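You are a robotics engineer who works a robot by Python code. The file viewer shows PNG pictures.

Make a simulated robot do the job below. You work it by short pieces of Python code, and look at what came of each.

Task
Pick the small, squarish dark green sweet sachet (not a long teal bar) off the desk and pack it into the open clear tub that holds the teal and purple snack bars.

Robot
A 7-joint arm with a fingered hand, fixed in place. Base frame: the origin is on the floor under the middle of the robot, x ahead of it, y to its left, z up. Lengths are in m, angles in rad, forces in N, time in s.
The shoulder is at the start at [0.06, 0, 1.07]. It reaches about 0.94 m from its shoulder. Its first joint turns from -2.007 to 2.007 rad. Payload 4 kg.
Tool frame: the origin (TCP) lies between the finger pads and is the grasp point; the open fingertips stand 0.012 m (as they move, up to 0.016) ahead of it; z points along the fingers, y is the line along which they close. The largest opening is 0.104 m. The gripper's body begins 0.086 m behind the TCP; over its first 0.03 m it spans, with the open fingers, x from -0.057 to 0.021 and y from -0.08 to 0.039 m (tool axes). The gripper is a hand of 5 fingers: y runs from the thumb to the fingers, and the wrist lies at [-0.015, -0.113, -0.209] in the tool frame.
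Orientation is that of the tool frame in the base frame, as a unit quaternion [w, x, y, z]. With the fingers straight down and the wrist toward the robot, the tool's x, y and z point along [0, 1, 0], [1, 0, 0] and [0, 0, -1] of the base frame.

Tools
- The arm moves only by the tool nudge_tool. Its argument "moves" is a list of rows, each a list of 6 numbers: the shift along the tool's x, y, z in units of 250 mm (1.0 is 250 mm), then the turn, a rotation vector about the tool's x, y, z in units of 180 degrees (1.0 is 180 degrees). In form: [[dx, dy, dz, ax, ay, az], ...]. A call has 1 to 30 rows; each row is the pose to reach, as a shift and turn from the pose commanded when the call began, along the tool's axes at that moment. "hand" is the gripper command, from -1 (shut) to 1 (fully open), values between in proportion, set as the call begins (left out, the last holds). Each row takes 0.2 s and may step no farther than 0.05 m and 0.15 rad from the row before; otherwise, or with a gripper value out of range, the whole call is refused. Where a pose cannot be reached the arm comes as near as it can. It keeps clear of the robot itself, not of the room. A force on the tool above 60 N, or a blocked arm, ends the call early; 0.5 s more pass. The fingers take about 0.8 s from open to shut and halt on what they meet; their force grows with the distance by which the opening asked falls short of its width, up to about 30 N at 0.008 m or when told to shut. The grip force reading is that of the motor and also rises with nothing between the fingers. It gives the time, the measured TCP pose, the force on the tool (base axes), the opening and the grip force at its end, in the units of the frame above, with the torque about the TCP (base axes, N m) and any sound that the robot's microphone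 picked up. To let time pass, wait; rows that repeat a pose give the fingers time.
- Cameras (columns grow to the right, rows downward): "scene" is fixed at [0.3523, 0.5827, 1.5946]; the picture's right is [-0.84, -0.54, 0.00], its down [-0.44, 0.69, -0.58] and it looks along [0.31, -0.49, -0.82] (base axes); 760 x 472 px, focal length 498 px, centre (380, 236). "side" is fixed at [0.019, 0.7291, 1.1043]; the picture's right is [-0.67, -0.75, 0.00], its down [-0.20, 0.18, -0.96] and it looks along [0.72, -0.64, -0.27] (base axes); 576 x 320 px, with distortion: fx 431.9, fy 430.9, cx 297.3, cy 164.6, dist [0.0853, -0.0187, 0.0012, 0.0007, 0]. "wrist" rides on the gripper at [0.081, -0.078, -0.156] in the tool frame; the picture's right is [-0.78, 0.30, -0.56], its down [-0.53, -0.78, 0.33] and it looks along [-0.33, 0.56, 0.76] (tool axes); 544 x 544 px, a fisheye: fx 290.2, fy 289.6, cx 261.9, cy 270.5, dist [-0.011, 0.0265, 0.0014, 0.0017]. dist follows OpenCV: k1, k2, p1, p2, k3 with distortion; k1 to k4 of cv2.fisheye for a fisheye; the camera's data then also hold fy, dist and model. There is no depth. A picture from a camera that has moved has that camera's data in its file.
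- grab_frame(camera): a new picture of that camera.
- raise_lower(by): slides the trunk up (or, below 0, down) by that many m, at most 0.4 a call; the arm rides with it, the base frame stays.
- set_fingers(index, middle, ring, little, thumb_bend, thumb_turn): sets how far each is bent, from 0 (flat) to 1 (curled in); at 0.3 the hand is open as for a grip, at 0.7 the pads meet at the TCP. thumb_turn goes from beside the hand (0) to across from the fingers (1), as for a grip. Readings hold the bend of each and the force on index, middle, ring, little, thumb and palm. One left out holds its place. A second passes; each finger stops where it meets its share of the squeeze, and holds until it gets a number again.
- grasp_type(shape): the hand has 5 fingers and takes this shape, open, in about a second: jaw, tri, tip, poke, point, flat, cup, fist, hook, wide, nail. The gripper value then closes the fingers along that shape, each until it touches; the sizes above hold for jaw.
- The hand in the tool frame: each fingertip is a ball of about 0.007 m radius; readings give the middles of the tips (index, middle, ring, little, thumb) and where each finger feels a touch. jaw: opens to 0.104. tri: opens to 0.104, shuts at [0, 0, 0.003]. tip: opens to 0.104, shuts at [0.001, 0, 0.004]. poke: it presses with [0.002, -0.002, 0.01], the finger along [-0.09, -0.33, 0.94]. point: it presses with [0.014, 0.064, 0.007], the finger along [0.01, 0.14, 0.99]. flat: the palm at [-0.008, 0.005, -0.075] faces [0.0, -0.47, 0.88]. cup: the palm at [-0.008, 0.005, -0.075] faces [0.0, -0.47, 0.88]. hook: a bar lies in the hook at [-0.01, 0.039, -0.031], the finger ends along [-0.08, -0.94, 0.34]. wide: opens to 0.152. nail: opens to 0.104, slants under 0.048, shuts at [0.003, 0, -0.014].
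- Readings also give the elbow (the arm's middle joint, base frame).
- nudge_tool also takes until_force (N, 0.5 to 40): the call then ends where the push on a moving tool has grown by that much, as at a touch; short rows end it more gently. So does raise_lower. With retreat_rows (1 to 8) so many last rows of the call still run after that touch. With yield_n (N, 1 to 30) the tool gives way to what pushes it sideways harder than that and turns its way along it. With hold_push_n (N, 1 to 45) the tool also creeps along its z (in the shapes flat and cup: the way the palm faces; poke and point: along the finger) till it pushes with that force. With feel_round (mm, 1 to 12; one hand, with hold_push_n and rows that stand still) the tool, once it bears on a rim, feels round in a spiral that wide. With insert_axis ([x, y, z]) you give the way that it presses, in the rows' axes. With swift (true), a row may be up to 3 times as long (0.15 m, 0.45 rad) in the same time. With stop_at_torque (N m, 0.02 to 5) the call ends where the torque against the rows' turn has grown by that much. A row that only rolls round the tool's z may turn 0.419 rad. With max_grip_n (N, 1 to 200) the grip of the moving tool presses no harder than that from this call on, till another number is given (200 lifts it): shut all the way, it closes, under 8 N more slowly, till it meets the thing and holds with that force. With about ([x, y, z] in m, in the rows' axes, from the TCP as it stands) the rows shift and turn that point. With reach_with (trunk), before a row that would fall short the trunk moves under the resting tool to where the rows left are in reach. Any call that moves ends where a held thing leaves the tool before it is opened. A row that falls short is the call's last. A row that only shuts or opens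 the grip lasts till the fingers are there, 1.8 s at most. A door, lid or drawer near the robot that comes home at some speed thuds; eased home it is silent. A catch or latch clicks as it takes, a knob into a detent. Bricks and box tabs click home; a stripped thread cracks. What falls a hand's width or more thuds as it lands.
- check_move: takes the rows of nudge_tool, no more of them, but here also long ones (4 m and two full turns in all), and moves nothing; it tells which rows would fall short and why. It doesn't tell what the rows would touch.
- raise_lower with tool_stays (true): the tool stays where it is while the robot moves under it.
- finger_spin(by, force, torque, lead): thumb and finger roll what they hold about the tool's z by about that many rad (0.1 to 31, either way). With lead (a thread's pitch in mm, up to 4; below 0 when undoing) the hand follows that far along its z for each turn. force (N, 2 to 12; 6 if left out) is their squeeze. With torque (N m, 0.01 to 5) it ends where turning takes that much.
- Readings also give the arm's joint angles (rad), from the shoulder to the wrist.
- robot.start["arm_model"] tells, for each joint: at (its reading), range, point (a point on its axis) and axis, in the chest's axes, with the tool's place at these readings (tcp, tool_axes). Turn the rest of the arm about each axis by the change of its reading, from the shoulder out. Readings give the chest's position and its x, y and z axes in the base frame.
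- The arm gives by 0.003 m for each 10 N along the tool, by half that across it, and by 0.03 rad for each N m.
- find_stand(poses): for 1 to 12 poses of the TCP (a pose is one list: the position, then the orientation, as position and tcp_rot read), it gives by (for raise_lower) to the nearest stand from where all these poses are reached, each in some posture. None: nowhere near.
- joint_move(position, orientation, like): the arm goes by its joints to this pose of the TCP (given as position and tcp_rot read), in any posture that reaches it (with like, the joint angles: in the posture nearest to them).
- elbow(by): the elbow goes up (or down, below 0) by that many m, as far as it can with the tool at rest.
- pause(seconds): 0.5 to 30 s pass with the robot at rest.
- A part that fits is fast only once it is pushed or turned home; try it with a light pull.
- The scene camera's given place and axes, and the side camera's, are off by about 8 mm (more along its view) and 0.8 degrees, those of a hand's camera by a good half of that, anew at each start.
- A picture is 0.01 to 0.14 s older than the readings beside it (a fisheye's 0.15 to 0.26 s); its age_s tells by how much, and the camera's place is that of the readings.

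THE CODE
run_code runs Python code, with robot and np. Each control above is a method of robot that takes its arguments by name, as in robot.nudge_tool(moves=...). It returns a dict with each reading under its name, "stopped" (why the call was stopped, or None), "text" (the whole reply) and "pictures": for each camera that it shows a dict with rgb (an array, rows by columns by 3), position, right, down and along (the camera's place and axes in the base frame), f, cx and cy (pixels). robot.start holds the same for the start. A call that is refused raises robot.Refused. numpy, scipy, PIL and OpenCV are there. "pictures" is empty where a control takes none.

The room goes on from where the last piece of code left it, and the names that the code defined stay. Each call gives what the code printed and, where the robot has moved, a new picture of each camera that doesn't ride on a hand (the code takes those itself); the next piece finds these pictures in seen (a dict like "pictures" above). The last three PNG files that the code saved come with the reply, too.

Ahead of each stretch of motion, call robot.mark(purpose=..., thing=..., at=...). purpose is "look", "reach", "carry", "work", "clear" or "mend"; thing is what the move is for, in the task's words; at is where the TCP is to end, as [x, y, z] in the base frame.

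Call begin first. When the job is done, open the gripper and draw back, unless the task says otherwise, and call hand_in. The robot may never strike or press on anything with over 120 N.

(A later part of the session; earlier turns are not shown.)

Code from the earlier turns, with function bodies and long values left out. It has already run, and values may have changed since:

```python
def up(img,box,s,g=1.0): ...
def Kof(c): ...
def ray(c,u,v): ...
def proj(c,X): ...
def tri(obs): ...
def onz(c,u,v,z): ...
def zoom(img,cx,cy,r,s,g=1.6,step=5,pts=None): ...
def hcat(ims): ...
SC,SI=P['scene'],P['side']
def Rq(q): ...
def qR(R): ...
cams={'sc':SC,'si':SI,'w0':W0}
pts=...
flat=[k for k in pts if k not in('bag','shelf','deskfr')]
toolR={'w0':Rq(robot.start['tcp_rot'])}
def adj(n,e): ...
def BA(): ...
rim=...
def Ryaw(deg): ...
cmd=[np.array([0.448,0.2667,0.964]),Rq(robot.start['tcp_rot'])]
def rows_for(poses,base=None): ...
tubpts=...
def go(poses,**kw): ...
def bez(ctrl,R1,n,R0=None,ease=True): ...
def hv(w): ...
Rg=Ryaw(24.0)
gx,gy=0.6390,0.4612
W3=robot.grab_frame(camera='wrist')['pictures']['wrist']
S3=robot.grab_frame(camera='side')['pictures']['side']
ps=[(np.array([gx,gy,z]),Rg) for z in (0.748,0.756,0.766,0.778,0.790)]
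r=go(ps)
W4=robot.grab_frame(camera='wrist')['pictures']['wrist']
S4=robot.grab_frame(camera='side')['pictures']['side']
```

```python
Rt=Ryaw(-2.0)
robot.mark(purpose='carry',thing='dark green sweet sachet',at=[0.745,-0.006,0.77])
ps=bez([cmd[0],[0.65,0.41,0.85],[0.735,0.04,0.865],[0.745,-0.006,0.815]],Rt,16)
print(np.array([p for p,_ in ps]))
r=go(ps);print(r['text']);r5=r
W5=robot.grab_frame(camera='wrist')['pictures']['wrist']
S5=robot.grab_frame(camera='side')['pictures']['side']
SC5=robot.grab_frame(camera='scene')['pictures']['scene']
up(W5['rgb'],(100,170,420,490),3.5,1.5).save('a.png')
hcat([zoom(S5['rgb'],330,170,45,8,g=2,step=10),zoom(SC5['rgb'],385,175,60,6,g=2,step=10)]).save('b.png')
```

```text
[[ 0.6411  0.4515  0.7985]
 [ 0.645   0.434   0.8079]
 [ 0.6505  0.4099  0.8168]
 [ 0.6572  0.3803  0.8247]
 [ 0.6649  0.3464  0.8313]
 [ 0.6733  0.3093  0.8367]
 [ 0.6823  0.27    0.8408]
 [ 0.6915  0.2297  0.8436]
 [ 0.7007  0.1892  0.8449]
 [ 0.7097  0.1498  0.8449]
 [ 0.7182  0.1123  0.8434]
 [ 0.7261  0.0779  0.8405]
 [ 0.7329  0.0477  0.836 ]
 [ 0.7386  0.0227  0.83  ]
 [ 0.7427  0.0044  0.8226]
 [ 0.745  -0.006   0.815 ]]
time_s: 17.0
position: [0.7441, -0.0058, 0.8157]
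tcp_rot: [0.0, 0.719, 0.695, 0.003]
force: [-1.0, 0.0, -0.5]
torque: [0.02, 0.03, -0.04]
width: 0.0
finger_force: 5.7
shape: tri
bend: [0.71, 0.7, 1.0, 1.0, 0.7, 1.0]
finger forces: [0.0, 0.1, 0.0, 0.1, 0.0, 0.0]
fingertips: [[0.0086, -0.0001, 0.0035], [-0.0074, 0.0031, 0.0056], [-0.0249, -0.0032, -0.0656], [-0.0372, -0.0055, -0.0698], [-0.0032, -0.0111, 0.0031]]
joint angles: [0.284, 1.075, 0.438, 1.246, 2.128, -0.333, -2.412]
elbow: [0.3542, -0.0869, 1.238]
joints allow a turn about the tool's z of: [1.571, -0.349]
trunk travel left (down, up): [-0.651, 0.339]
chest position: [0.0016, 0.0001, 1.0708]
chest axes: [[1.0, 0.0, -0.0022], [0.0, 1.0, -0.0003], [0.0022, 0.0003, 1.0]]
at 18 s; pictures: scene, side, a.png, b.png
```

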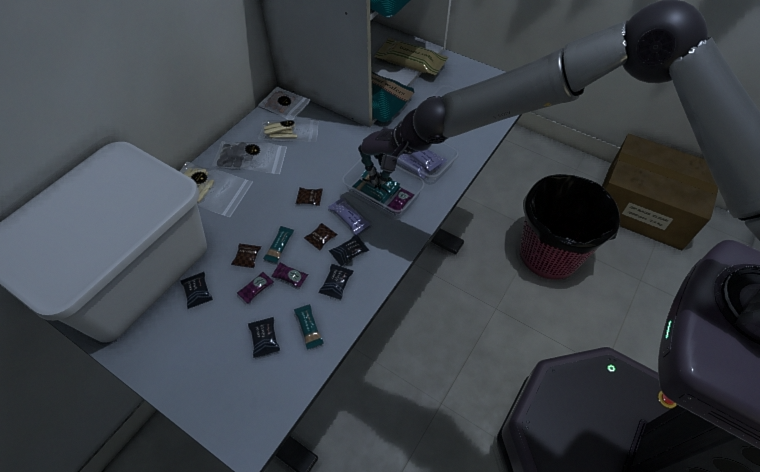

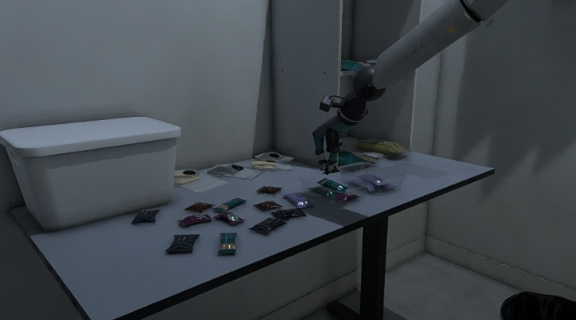

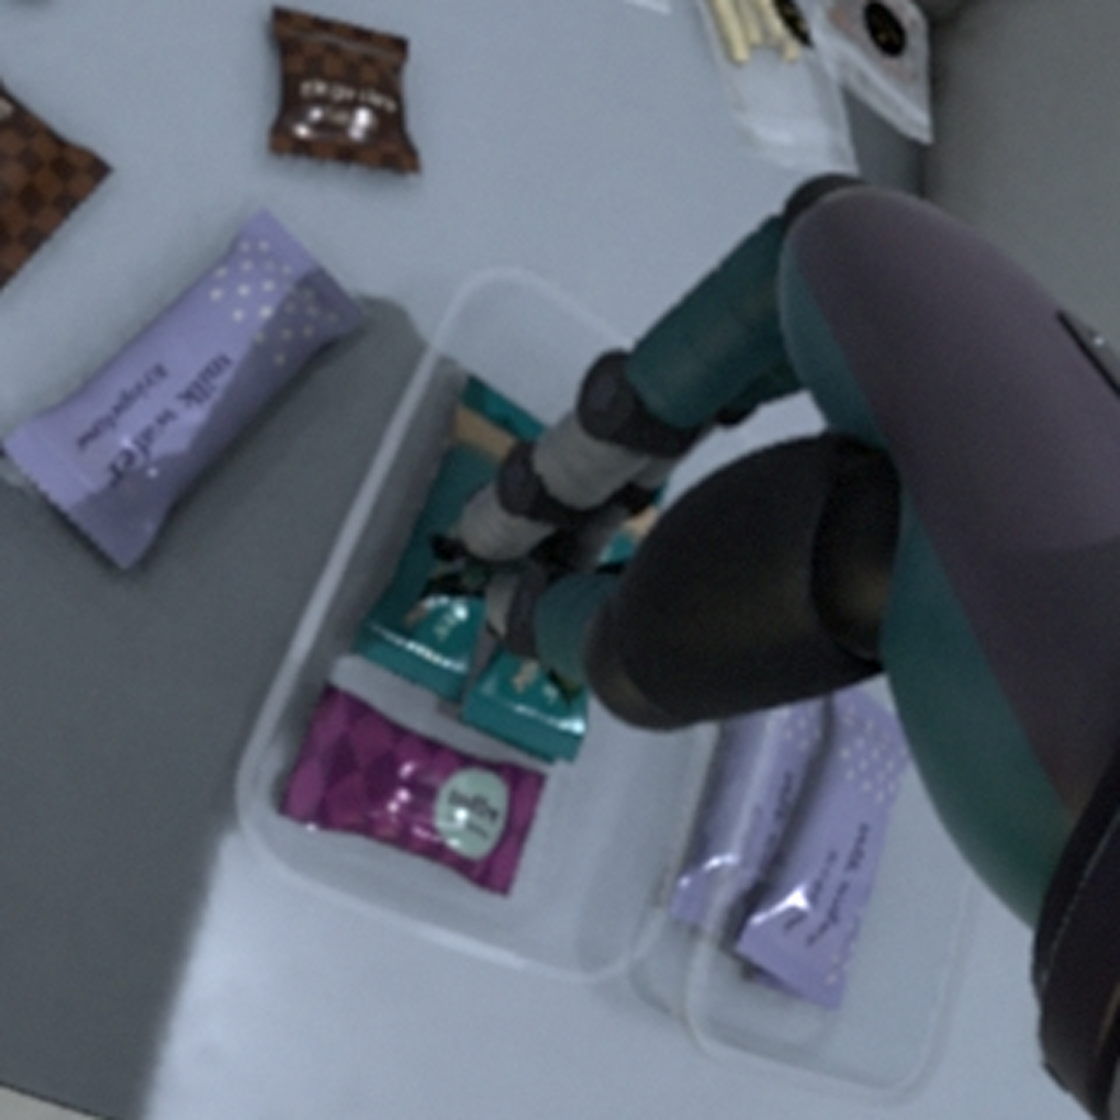

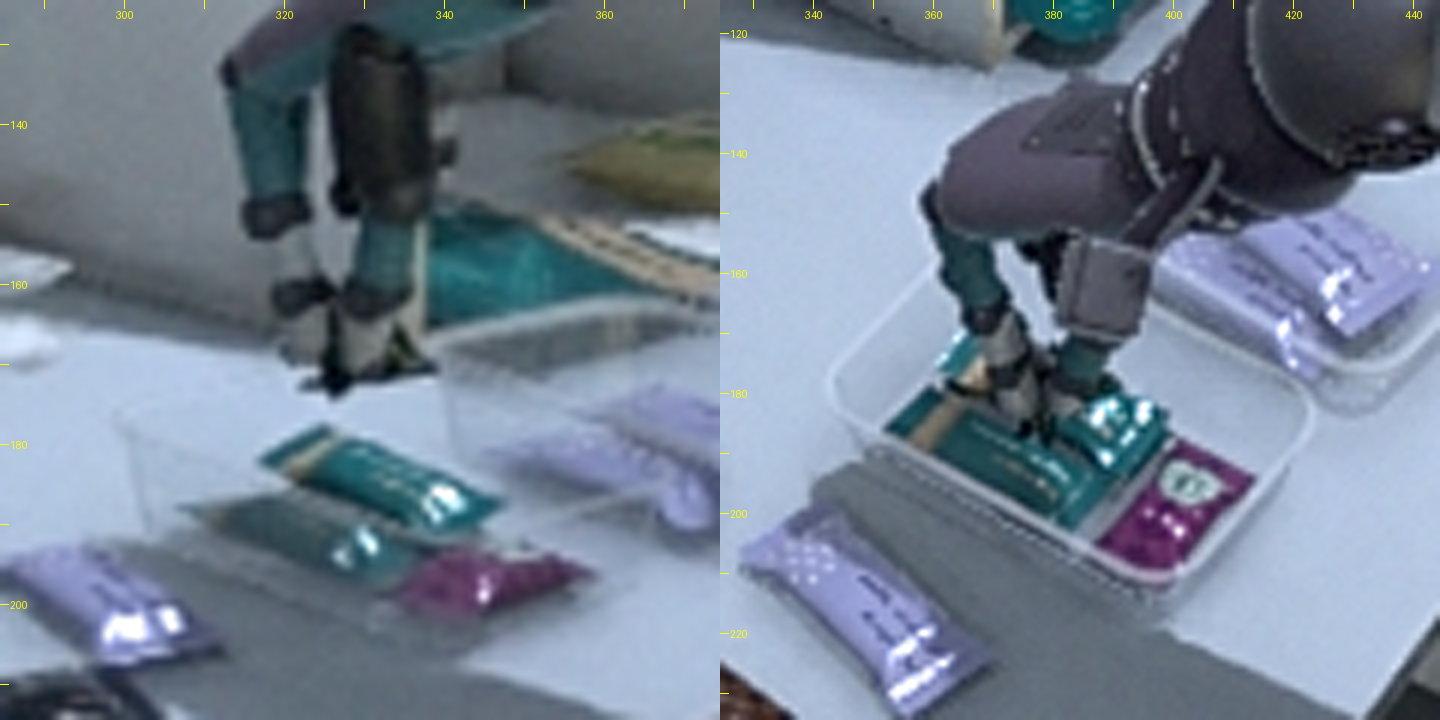

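```python
cams['w5']=W5;toolR['w5']=Rq(r5['tcp_rot'])
f5=lambda x,y:(100+x/3.5-.5,170+y/3.5-.5)
fs=lambda x,y:(160+x/4-.5,100+y/4-.5)
pts.update({k:dict(v) for k,v in tubpts.items()})
pts['t_low_a']['w5']=f5(470,375);pts['pur_a']['w5']=f5(510,895);pts['t_top_c']['w5']=f5(575,762)
new={'la':((675,432),(262,208)),'lb':((727,394),(365,320)),'lc':((842,494),(127,570)),'ba':((557,350),(408,37)),'bb':((543,416),(273,6)),'bc':((652,353),(421,172)),'bd':((640,422),(270,152))}
for k,(a,b) in new.items(): pts[k]=dict(sc=fs(*a),w5=f5(*b));flat.append(k)
e,z0,X,s,sd=BA();C={n:adj(n,e) for n in cams}
print(z0,np.sqrt(np.mean(s.fun**2)))
for k in list(tubpts)+['shelf','bag']:print(k,X[k])
rimw=[f5(*p) for p in [(505,272),(465,290),(430,360),(360,505),(300,640),(250,750),(243,800),(275,860),(380,920),(500,962),(590,976),(635,955),(665,890),(690,780),(570,300),(620,338)]]
for z in (0.765,0.770,0.775,0.78):
    Q=np.array([onz(C['sc'],u,v,z) for u,v in rim]);Qw=np.array([onz(C['w5'],u,v,z) for u,v in rimw])
    print(z,np.round(np.r_[Q[:,:2].min(0),Q[:,:2].max(0)],4),np.round(np.r_[Qw[:,:2].min(0),Qw[:,:2].max(0)],4))
for n,p,z in [('lowbar',(355,648),.736),('lowbar',(455,703),.736),('topbar',(462,715),.747),('pur',(333,685),.735),('pur',(280,815),.735),('pur',(547,772),.735)]:
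    print(n,onz(C['w5'],*f5(*p),z))
# corners of the held sachet
for nm,o in {'far':[(C['w5'],*f5(570,700)),(C['si'],339,171)],'near1':[(C['w5'],*f5(420,595)),(C['si'],326.5,174)],'near2':[(C['w5'],*f5(435,545)),(C['si'],322,173)]}.items(): print(nm,tri(o))
```

```text
0.731031220740254 0.5063040105252281
t_top_a [ 0.8055 -0.07    0.7528]
t_top_b [ 0.803  -0.0375  0.7471]
t_top_c [ 0.7165 -0.0663  0.7476]
t_low_a [ 0.8097 -0.0066  0.7352]
pur_a [ 0.6785 -0.0672  0.7341]
pur_b [ 0.7131 -0.0075  0.731 ]
shelf [ 0.8903 -0.2063  0.7287]
bag [0.99   0.2074 0.7263]
0.765 [ 0.6598 -0.0964  0.8335  0.0226] [ 0.6604 -0.0919  0.8288  0.0199]
0.77 [ 0.6579 -0.0923  0.8306  0.026 ] [ 0.6605 -0.0879  0.8248  0.0213]
0.775 [ 0.6561 -0.0882  0.8277  0.0294] [ 0.6606 -0.0838  0.8208  0.0227]
0.78 [ 0.6542 -0.0841  0.8248  0.0328] [ 0.6606 -0.0797  0.8168  0.024 ]
lowbar [ 0.7234 -0.0034  0.736 ]
lowbar [ 0.7213 -0.034   0.736 ]
topbar [ 0.7165 -0.0317  0.747 ]
pur [ 0.7126 -0.0018  0.735 ]
pur [ 0.6776 -0.0006  0.735 ]
pur [ 0.7137 -0.0668  0.735 ]
far (array([ 0.7158, -0.029 ,  0.7988]), [0.0003, 0.0003])
near1 (array([0.7227, 0.0083, 0.7969]), [0.0005, 0.0005])
near2 (array([0.7344, 0.01  , 0.7972]), [0.001, 0.001])
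at 18 s; pictures: none, as the robot has not moved
```

```python
tx,ty=0.752,-0.014
robot.mark(purpose='carry',thing='dark green sweet sachet',at=[tx,ty,0.764])
ps=[(np.array(p),Rt) for p in ([0.749,-0.011,0.803],[tx,ty,0.790],[tx,ty,0.778],[tx,ty,0.770],[tx,ty,0.764])]
r=go(ps,until_force=2.5);print(r['text']);r6=r
W6=robot.grab_frame(camera='wrist')['pictures']['wrist']
S6=robot.grab_frame(camera='side')['pictures']['side']
SC6=robot.grab_frame(camera='scene')['pictures']['scene']
up(W6['rgb'],(130,200,390,460),4,1.8).save('a.png')
hcat([zoom(S6['rgb'],332,180,40,9,g=2,step=10),zoom(SC6['rgb'],383,180,45,8,g=2,step=10)]).save('b.png')
```

```text
time_s: 20.8
position: [0.7508, -0.0158, 0.7661]
tcp_rot: [0.0, 0.719, 0.695, 0.003]
force: [-0.2, 0.0, 0.3]
torque: [0.01, 0.01, 0.02]
width: 0.0
finger_force: 6.0
shape: tri
bend: [0.71, 0.7, 1.0, 1.0, 0.7, 1.0]
finger forces: [0.0, 0.1, 0.0, 0.0, 0.0, 0.0]
fingertips: [[0.0092, -0.0004, 0.0037], [-0.0077, 0.005, 0.0054], [-0.0249, -0.0032, -0.0656], [-0.0372, -0.0055, -0.0698], [-0.0043, -0.0108, 0.0029]]
joint angles: [0.257, 1.185, 0.377, 1.178, 2.098, -0.265, -2.382]
elbow: [0.3718, -0.0806, 1.2019]
joints allow a turn about the tool's z of: [1.571, -0.349]
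trunk travel left (down, up): [-0.651, 0.339]
chest position: [0.0028, 0.0001, 1.07]
chest axes: [[1.0, 0.0, -0.0022], [0.0, 1.0, -0.0003], [0.0022, 0.0003, 1.0]]
at 21 s; pictures: scene, side, a.png, b.png
```

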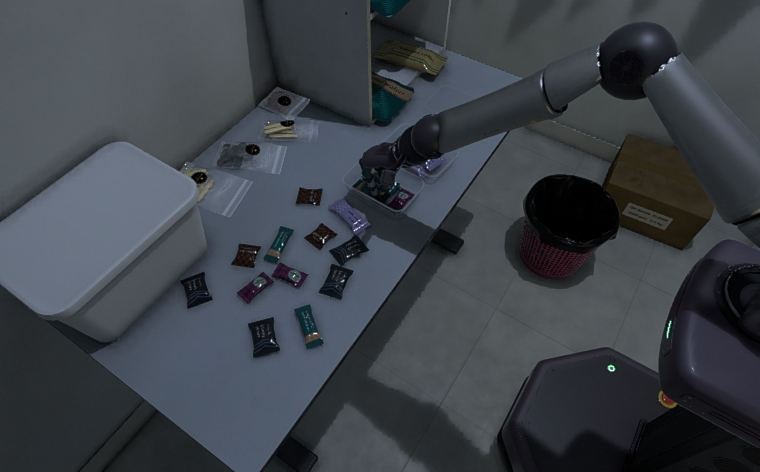

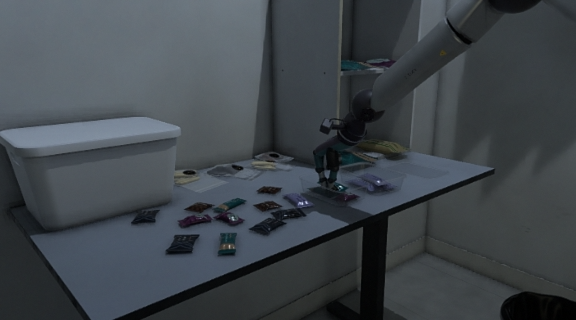

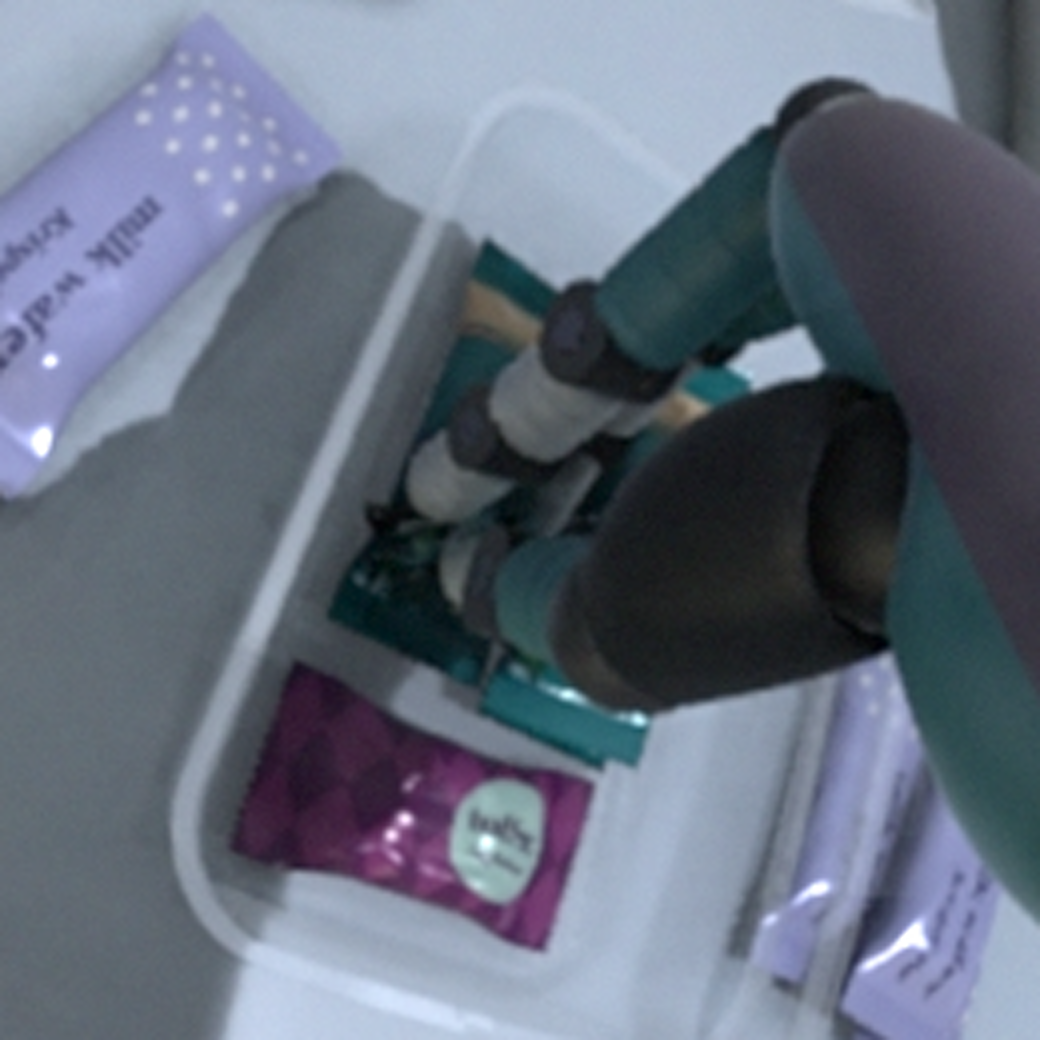

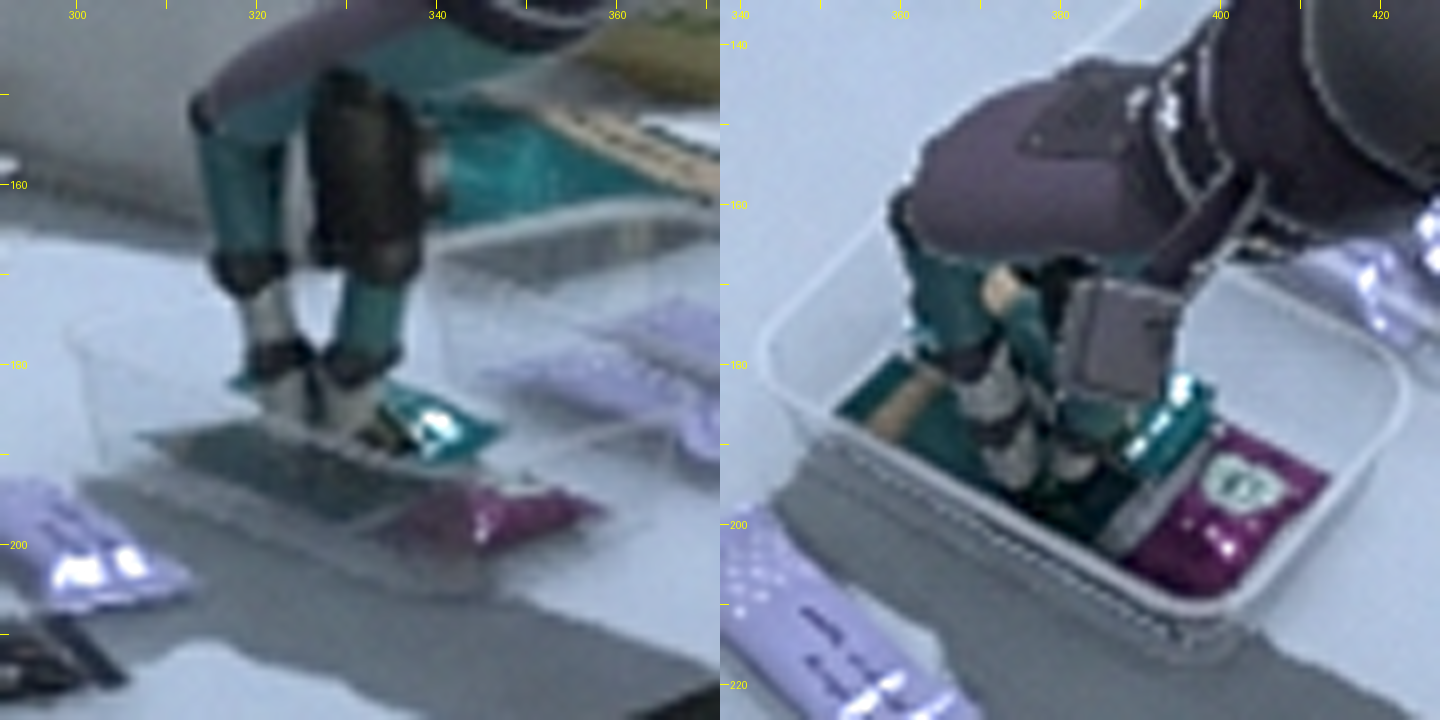

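```python
robot.mark(purpose='clear',thing='dark green sweet sachet',at=[tx,ty,0.764])
r=go([(cmd[0].copy(),Rt)],hand=hv(0.066));print(r['text']);r7=r
W7=robot.grab_frame(camera='wrist')['pictures']['wrist']
S7=robot.grab_frame(camera='side')['pictures']['side']
SC7=robot.grab_frame(camera='scene')['pictures']['scene']
up(W7['rgb'],(130,200,390,460),4,1.8).save('a.png')
hcat([zoom(S7['rgb'],332,180,40,9,g=2,step=10),zoom(SC7['rgb'],383,180,45,8,g=2,step=10)]).save('b.png')
```

```text
time_s: 22.0
position: [0.7509, -0.0159, 0.766]
tcp_rot: [0.0, 0.719, 0.695, 0.003]
force: [-0.9, 0.6, 0.2]
mean force: [-0.03, 0.03, 0.18]
torque: [-0.02, -0.01, -0.01]
width: 0.0667
finger_force: 0.1
shape: tri
bend: [0.44, 0.45, 0.95, 0.96, 0.45, 0.99]
finger forces: [0.0, 0.0, 0.0, 0.0, 0.0, 0.0]
fingertips: [[0.0095, 0.0401, 0.0045], [-0.0094, 0.0398, 0.0041], [-0.025, -0.0068, -0.0555], [-0.035, -0.0082, -0.0619], [-0.0004, -0.0403, 0.0034]]
joint angles: [0.255, 1.185, 0.377, 1.178, 2.098, -0.265, -2.382]
elbow: [0.3718, -0.0806, 1.2019]
joints allow a turn about the tool's z of: [1.571, -0.349]
trunk travel left (down, up): [-0.651, 0.339]
chest position: [0.0028, 0.0002, 1.07]
chest axes: [[1.0, 0.0, -0.0022], [0.0, 1.0, -0.0003], [0.0022, 0.0003, 1.0]]
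at 22 s; pictures: scene, side, a.png, b.png
```

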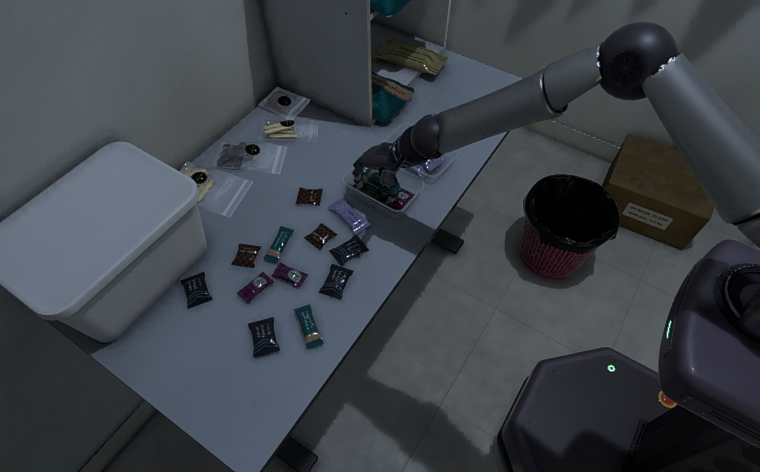

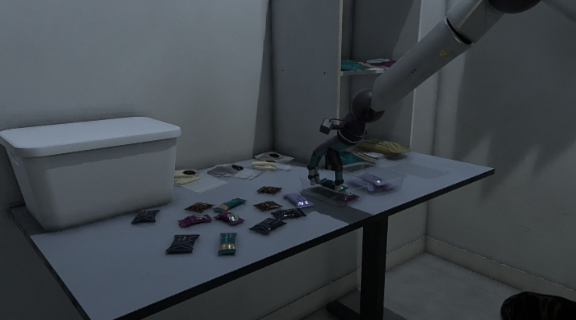

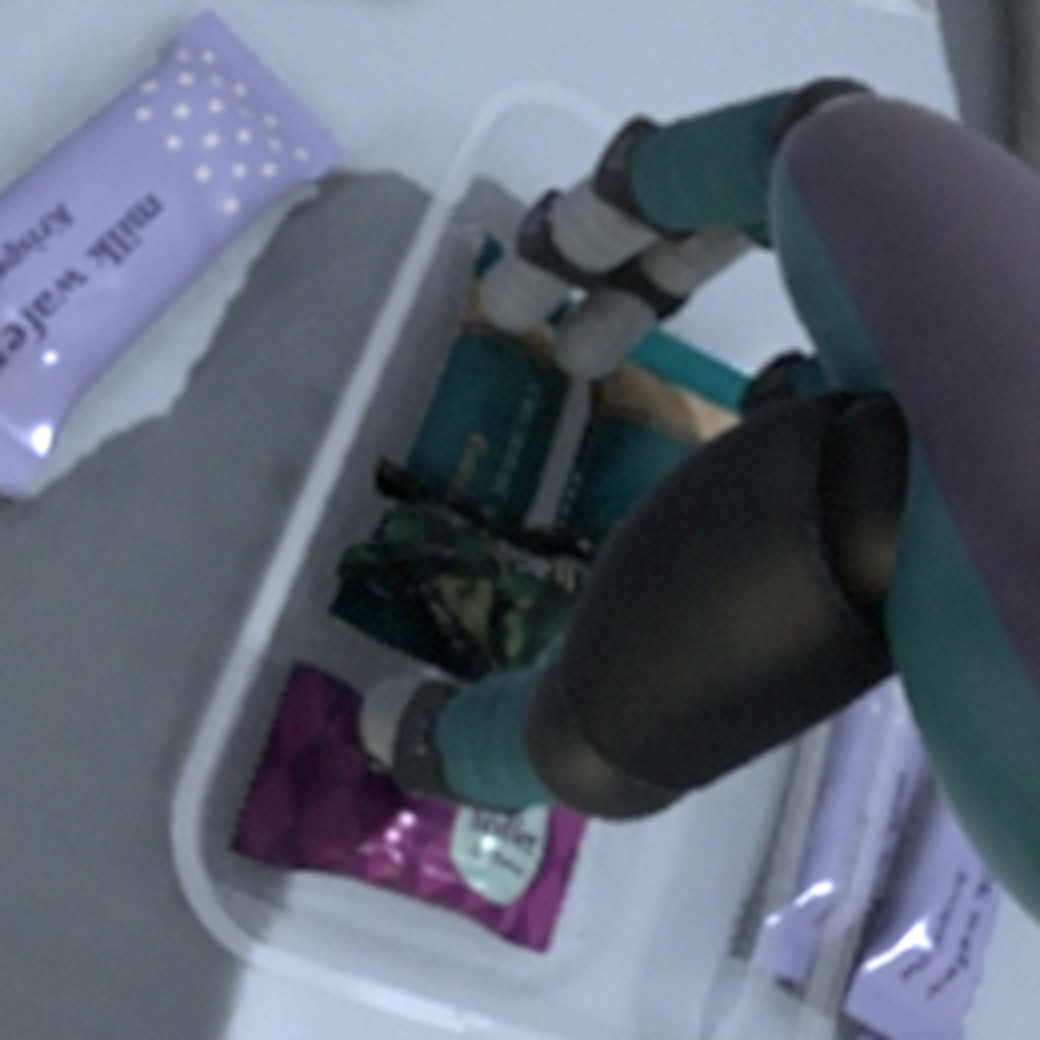

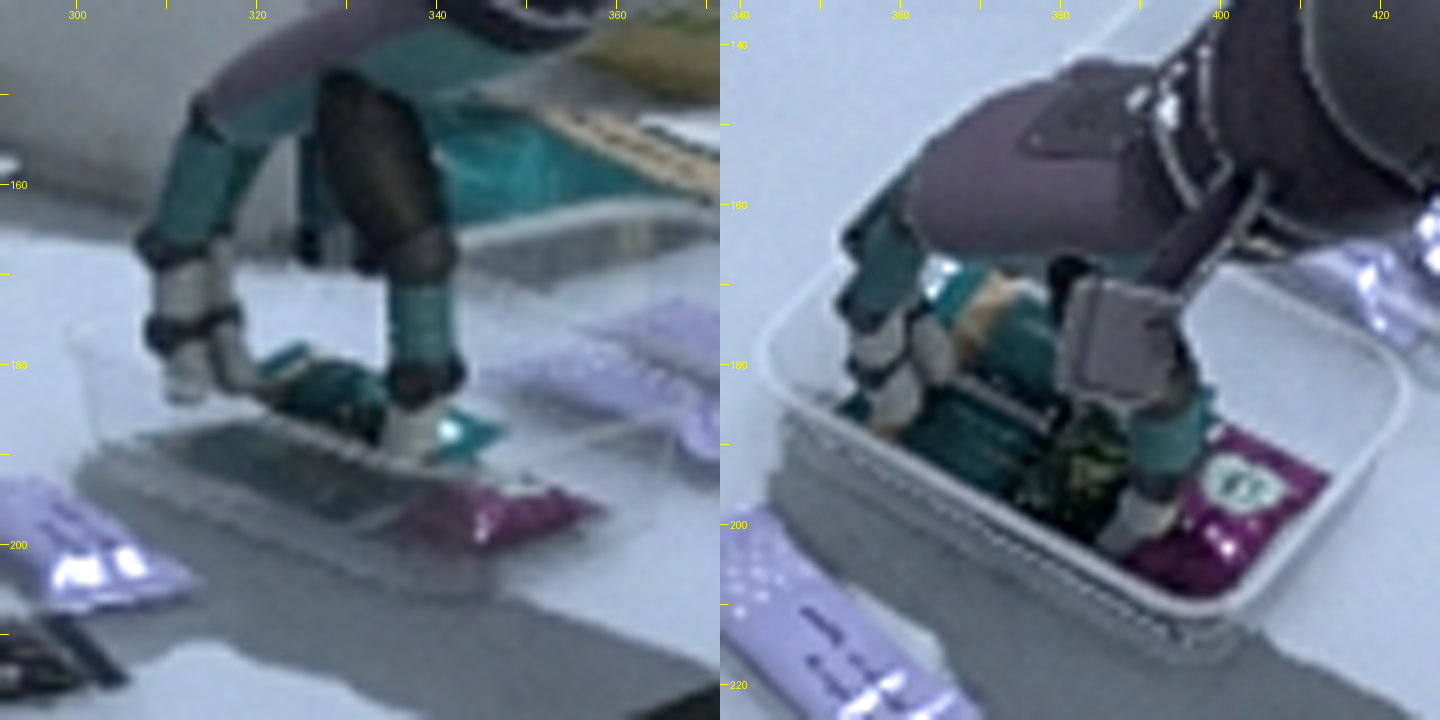

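```python
robot.mark(purpose='clear',thing='dark green sweet sachet',at=[0.66,-0.014,0.90])
ps=bez([cmd[0],[0.745,ty,0.83],[0.735,ty,0.875],[0.66,ty,0.90]],Rt,9)
print(np.array([p for p,_ in ps]))
r=go(ps);print(r['text']);r8=r
W8=robot.grab_frame(camera='wrist')['pictures']['wrist']
S8=robot.grab_frame(camera='side')['pictures']['side']
SC8=robot.grab_frame(camera='scene')['pictures']['scene']
up(W8['rgb'],(130,170,390,430),4,1.8).save('a.png')
hcat([zoom(S8['rgb'],332,185,40,9,g=2,step=10),zoom(SC8['rgb'],383,182,45,8,g=2,step=10)]).save('b.png')
```

```text
[[ 0.7509 -0.014   0.7741]
 [ 0.7486 -0.014   0.7913]
 [ 0.7444 -0.014   0.8133]
 [ 0.7364 -0.014   0.8375]
 [ 0.7229 -0.014   0.8602]
 [ 0.7045 -0.014   0.8779]
 [ 0.6854 -0.014   0.8896]
 [ 0.6696 -0.014   0.8966]
 [ 0.66   -0.014   0.9   ]]
time_s: 24.4
position: [0.657, -0.0142, 0.9013]
tcp_rot: [0.001, 0.719, 0.695, 0.004]
force: [1.0, -0.4, -0.7]
torque: [-0.02, 0.01, -0.03]
width: 0.0668
finger_force: 0.0
shape: tri
bend: [0.44, 0.45, 0.95, 0.96, 0.44, 0.99]
finger forces: [0.0, 0.1, 0.0, 0.0, 0.0, 0.0]
fingertips: [[0.0095, 0.0401, 0.0045], [-0.0094, 0.0398, 0.0041], [-0.025, -0.0068, -0.0555], [-0.035, -0.0082, -0.0619], [-0.0004, -0.0403, 0.0034]]
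joint angles: [0.4, 0.735, 0.485, 1.618, 2.155, -0.304, -2.367]
elbow: [0.2752, -0.0911, 1.3324]
joints allow a turn about the tool's z of: [2.443, -0.349]
trunk travel left (down, up): [-0.651, 0.339]
chest position: [0.0007, -0.0001, 1.0701]
chest axes: [[1.0, 0.0, -0.0018], [0.0, 1.0, -0.0003], [0.0018, 0.0003, 1.0]]
at 24 s; pictures: scene, side, a.png, b.png
```

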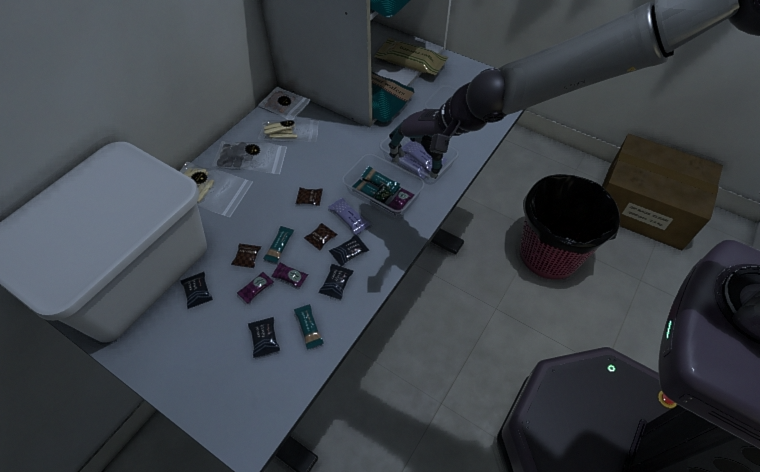

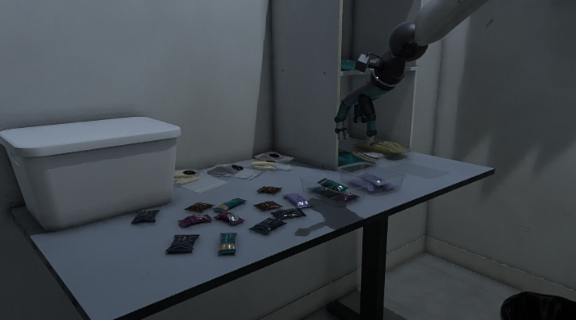

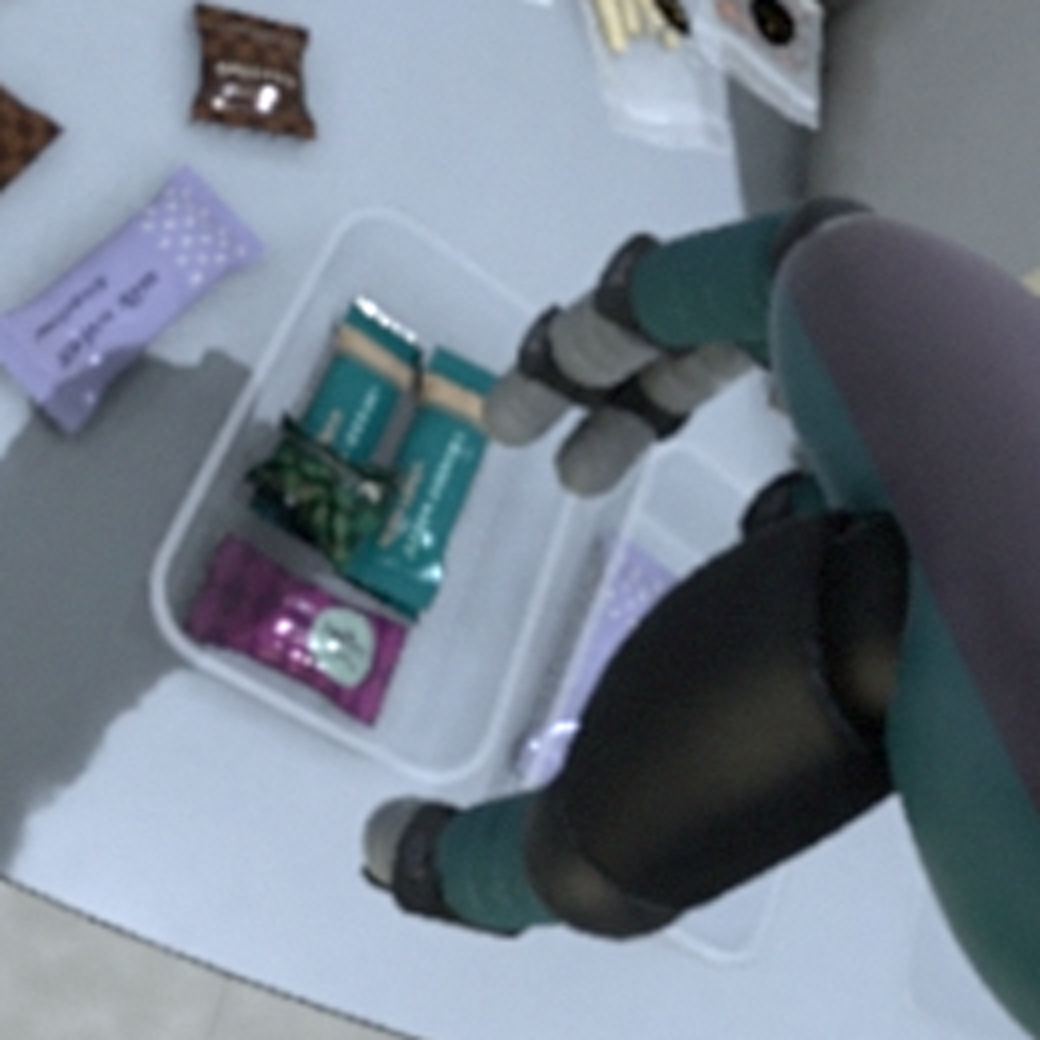

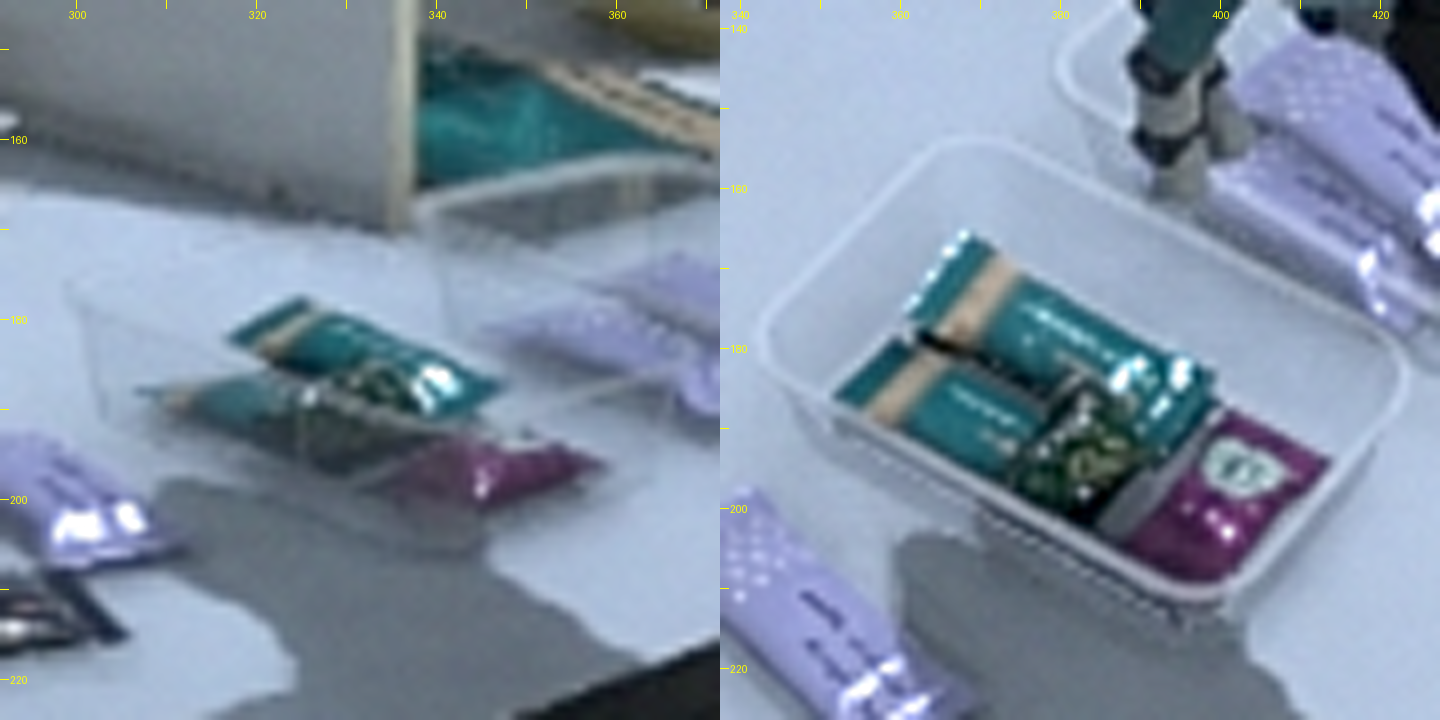

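```python
cams['w8']=W8;toolR['w8']=Rq(r8['tcp_rot']);c8=adj('w8',e)
print(tri([(c8,130+320/4-.5,170+492/4-.5),(C['sc'],383,192.5),(C['si'],331.5,190)]))
W9=robot.grab_frame(camera='wrist')['pictures']['wrist'];SC9=robot.grab_frame(camera='scene')['pictures']['scene']
hcat([up(SC['rgb'],(160,20,480,440),2.3,1.5),up(SC9['rgb'],(160,20,480,440),2.3,1.5)]).save('a.png')
zoom(W9['rgb'],211,293,32,12,g=2.2,step=10).save('b.png')
```

```text
(array([ 0.7316, -0.0194,  0.7484]), [0.0021, 0.0026, 0.0014])
at 24 s; pictures: a.png, b.png
```

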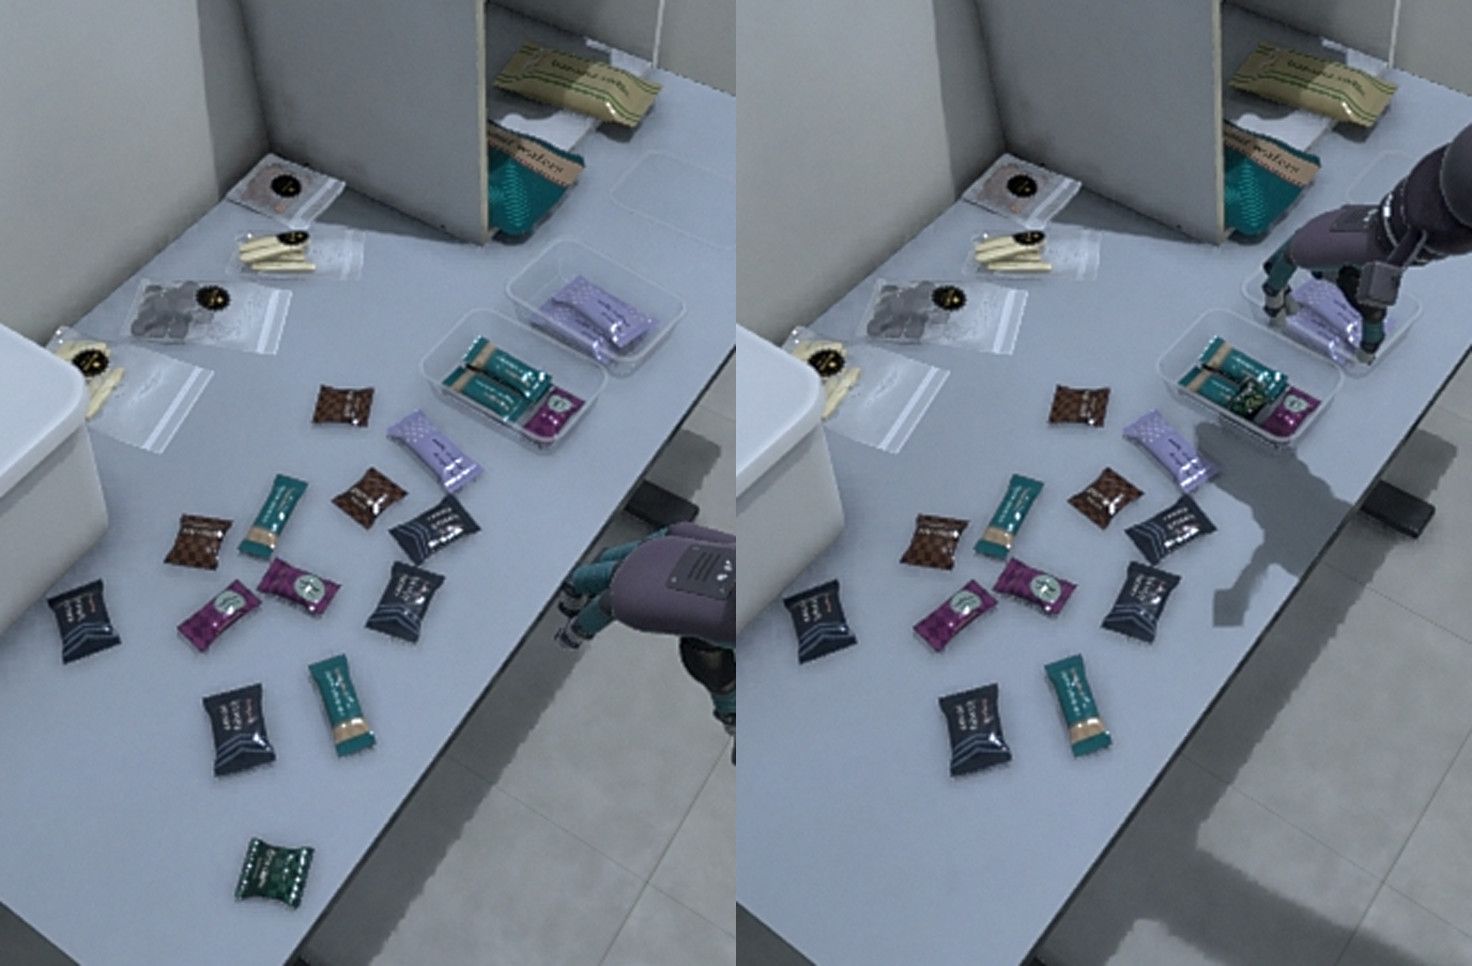

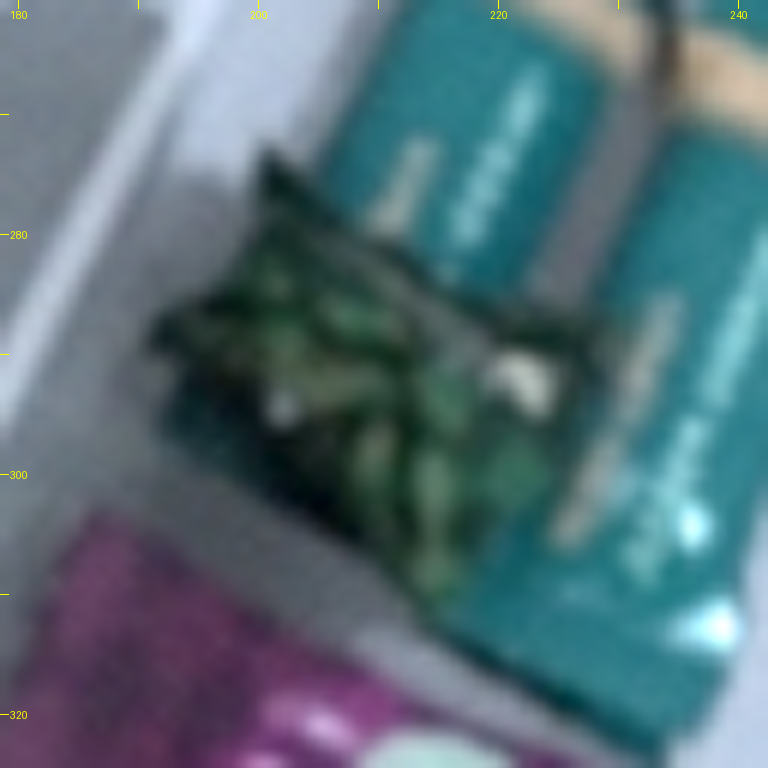

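Request:
hand_in()

```text
Handed in.
```

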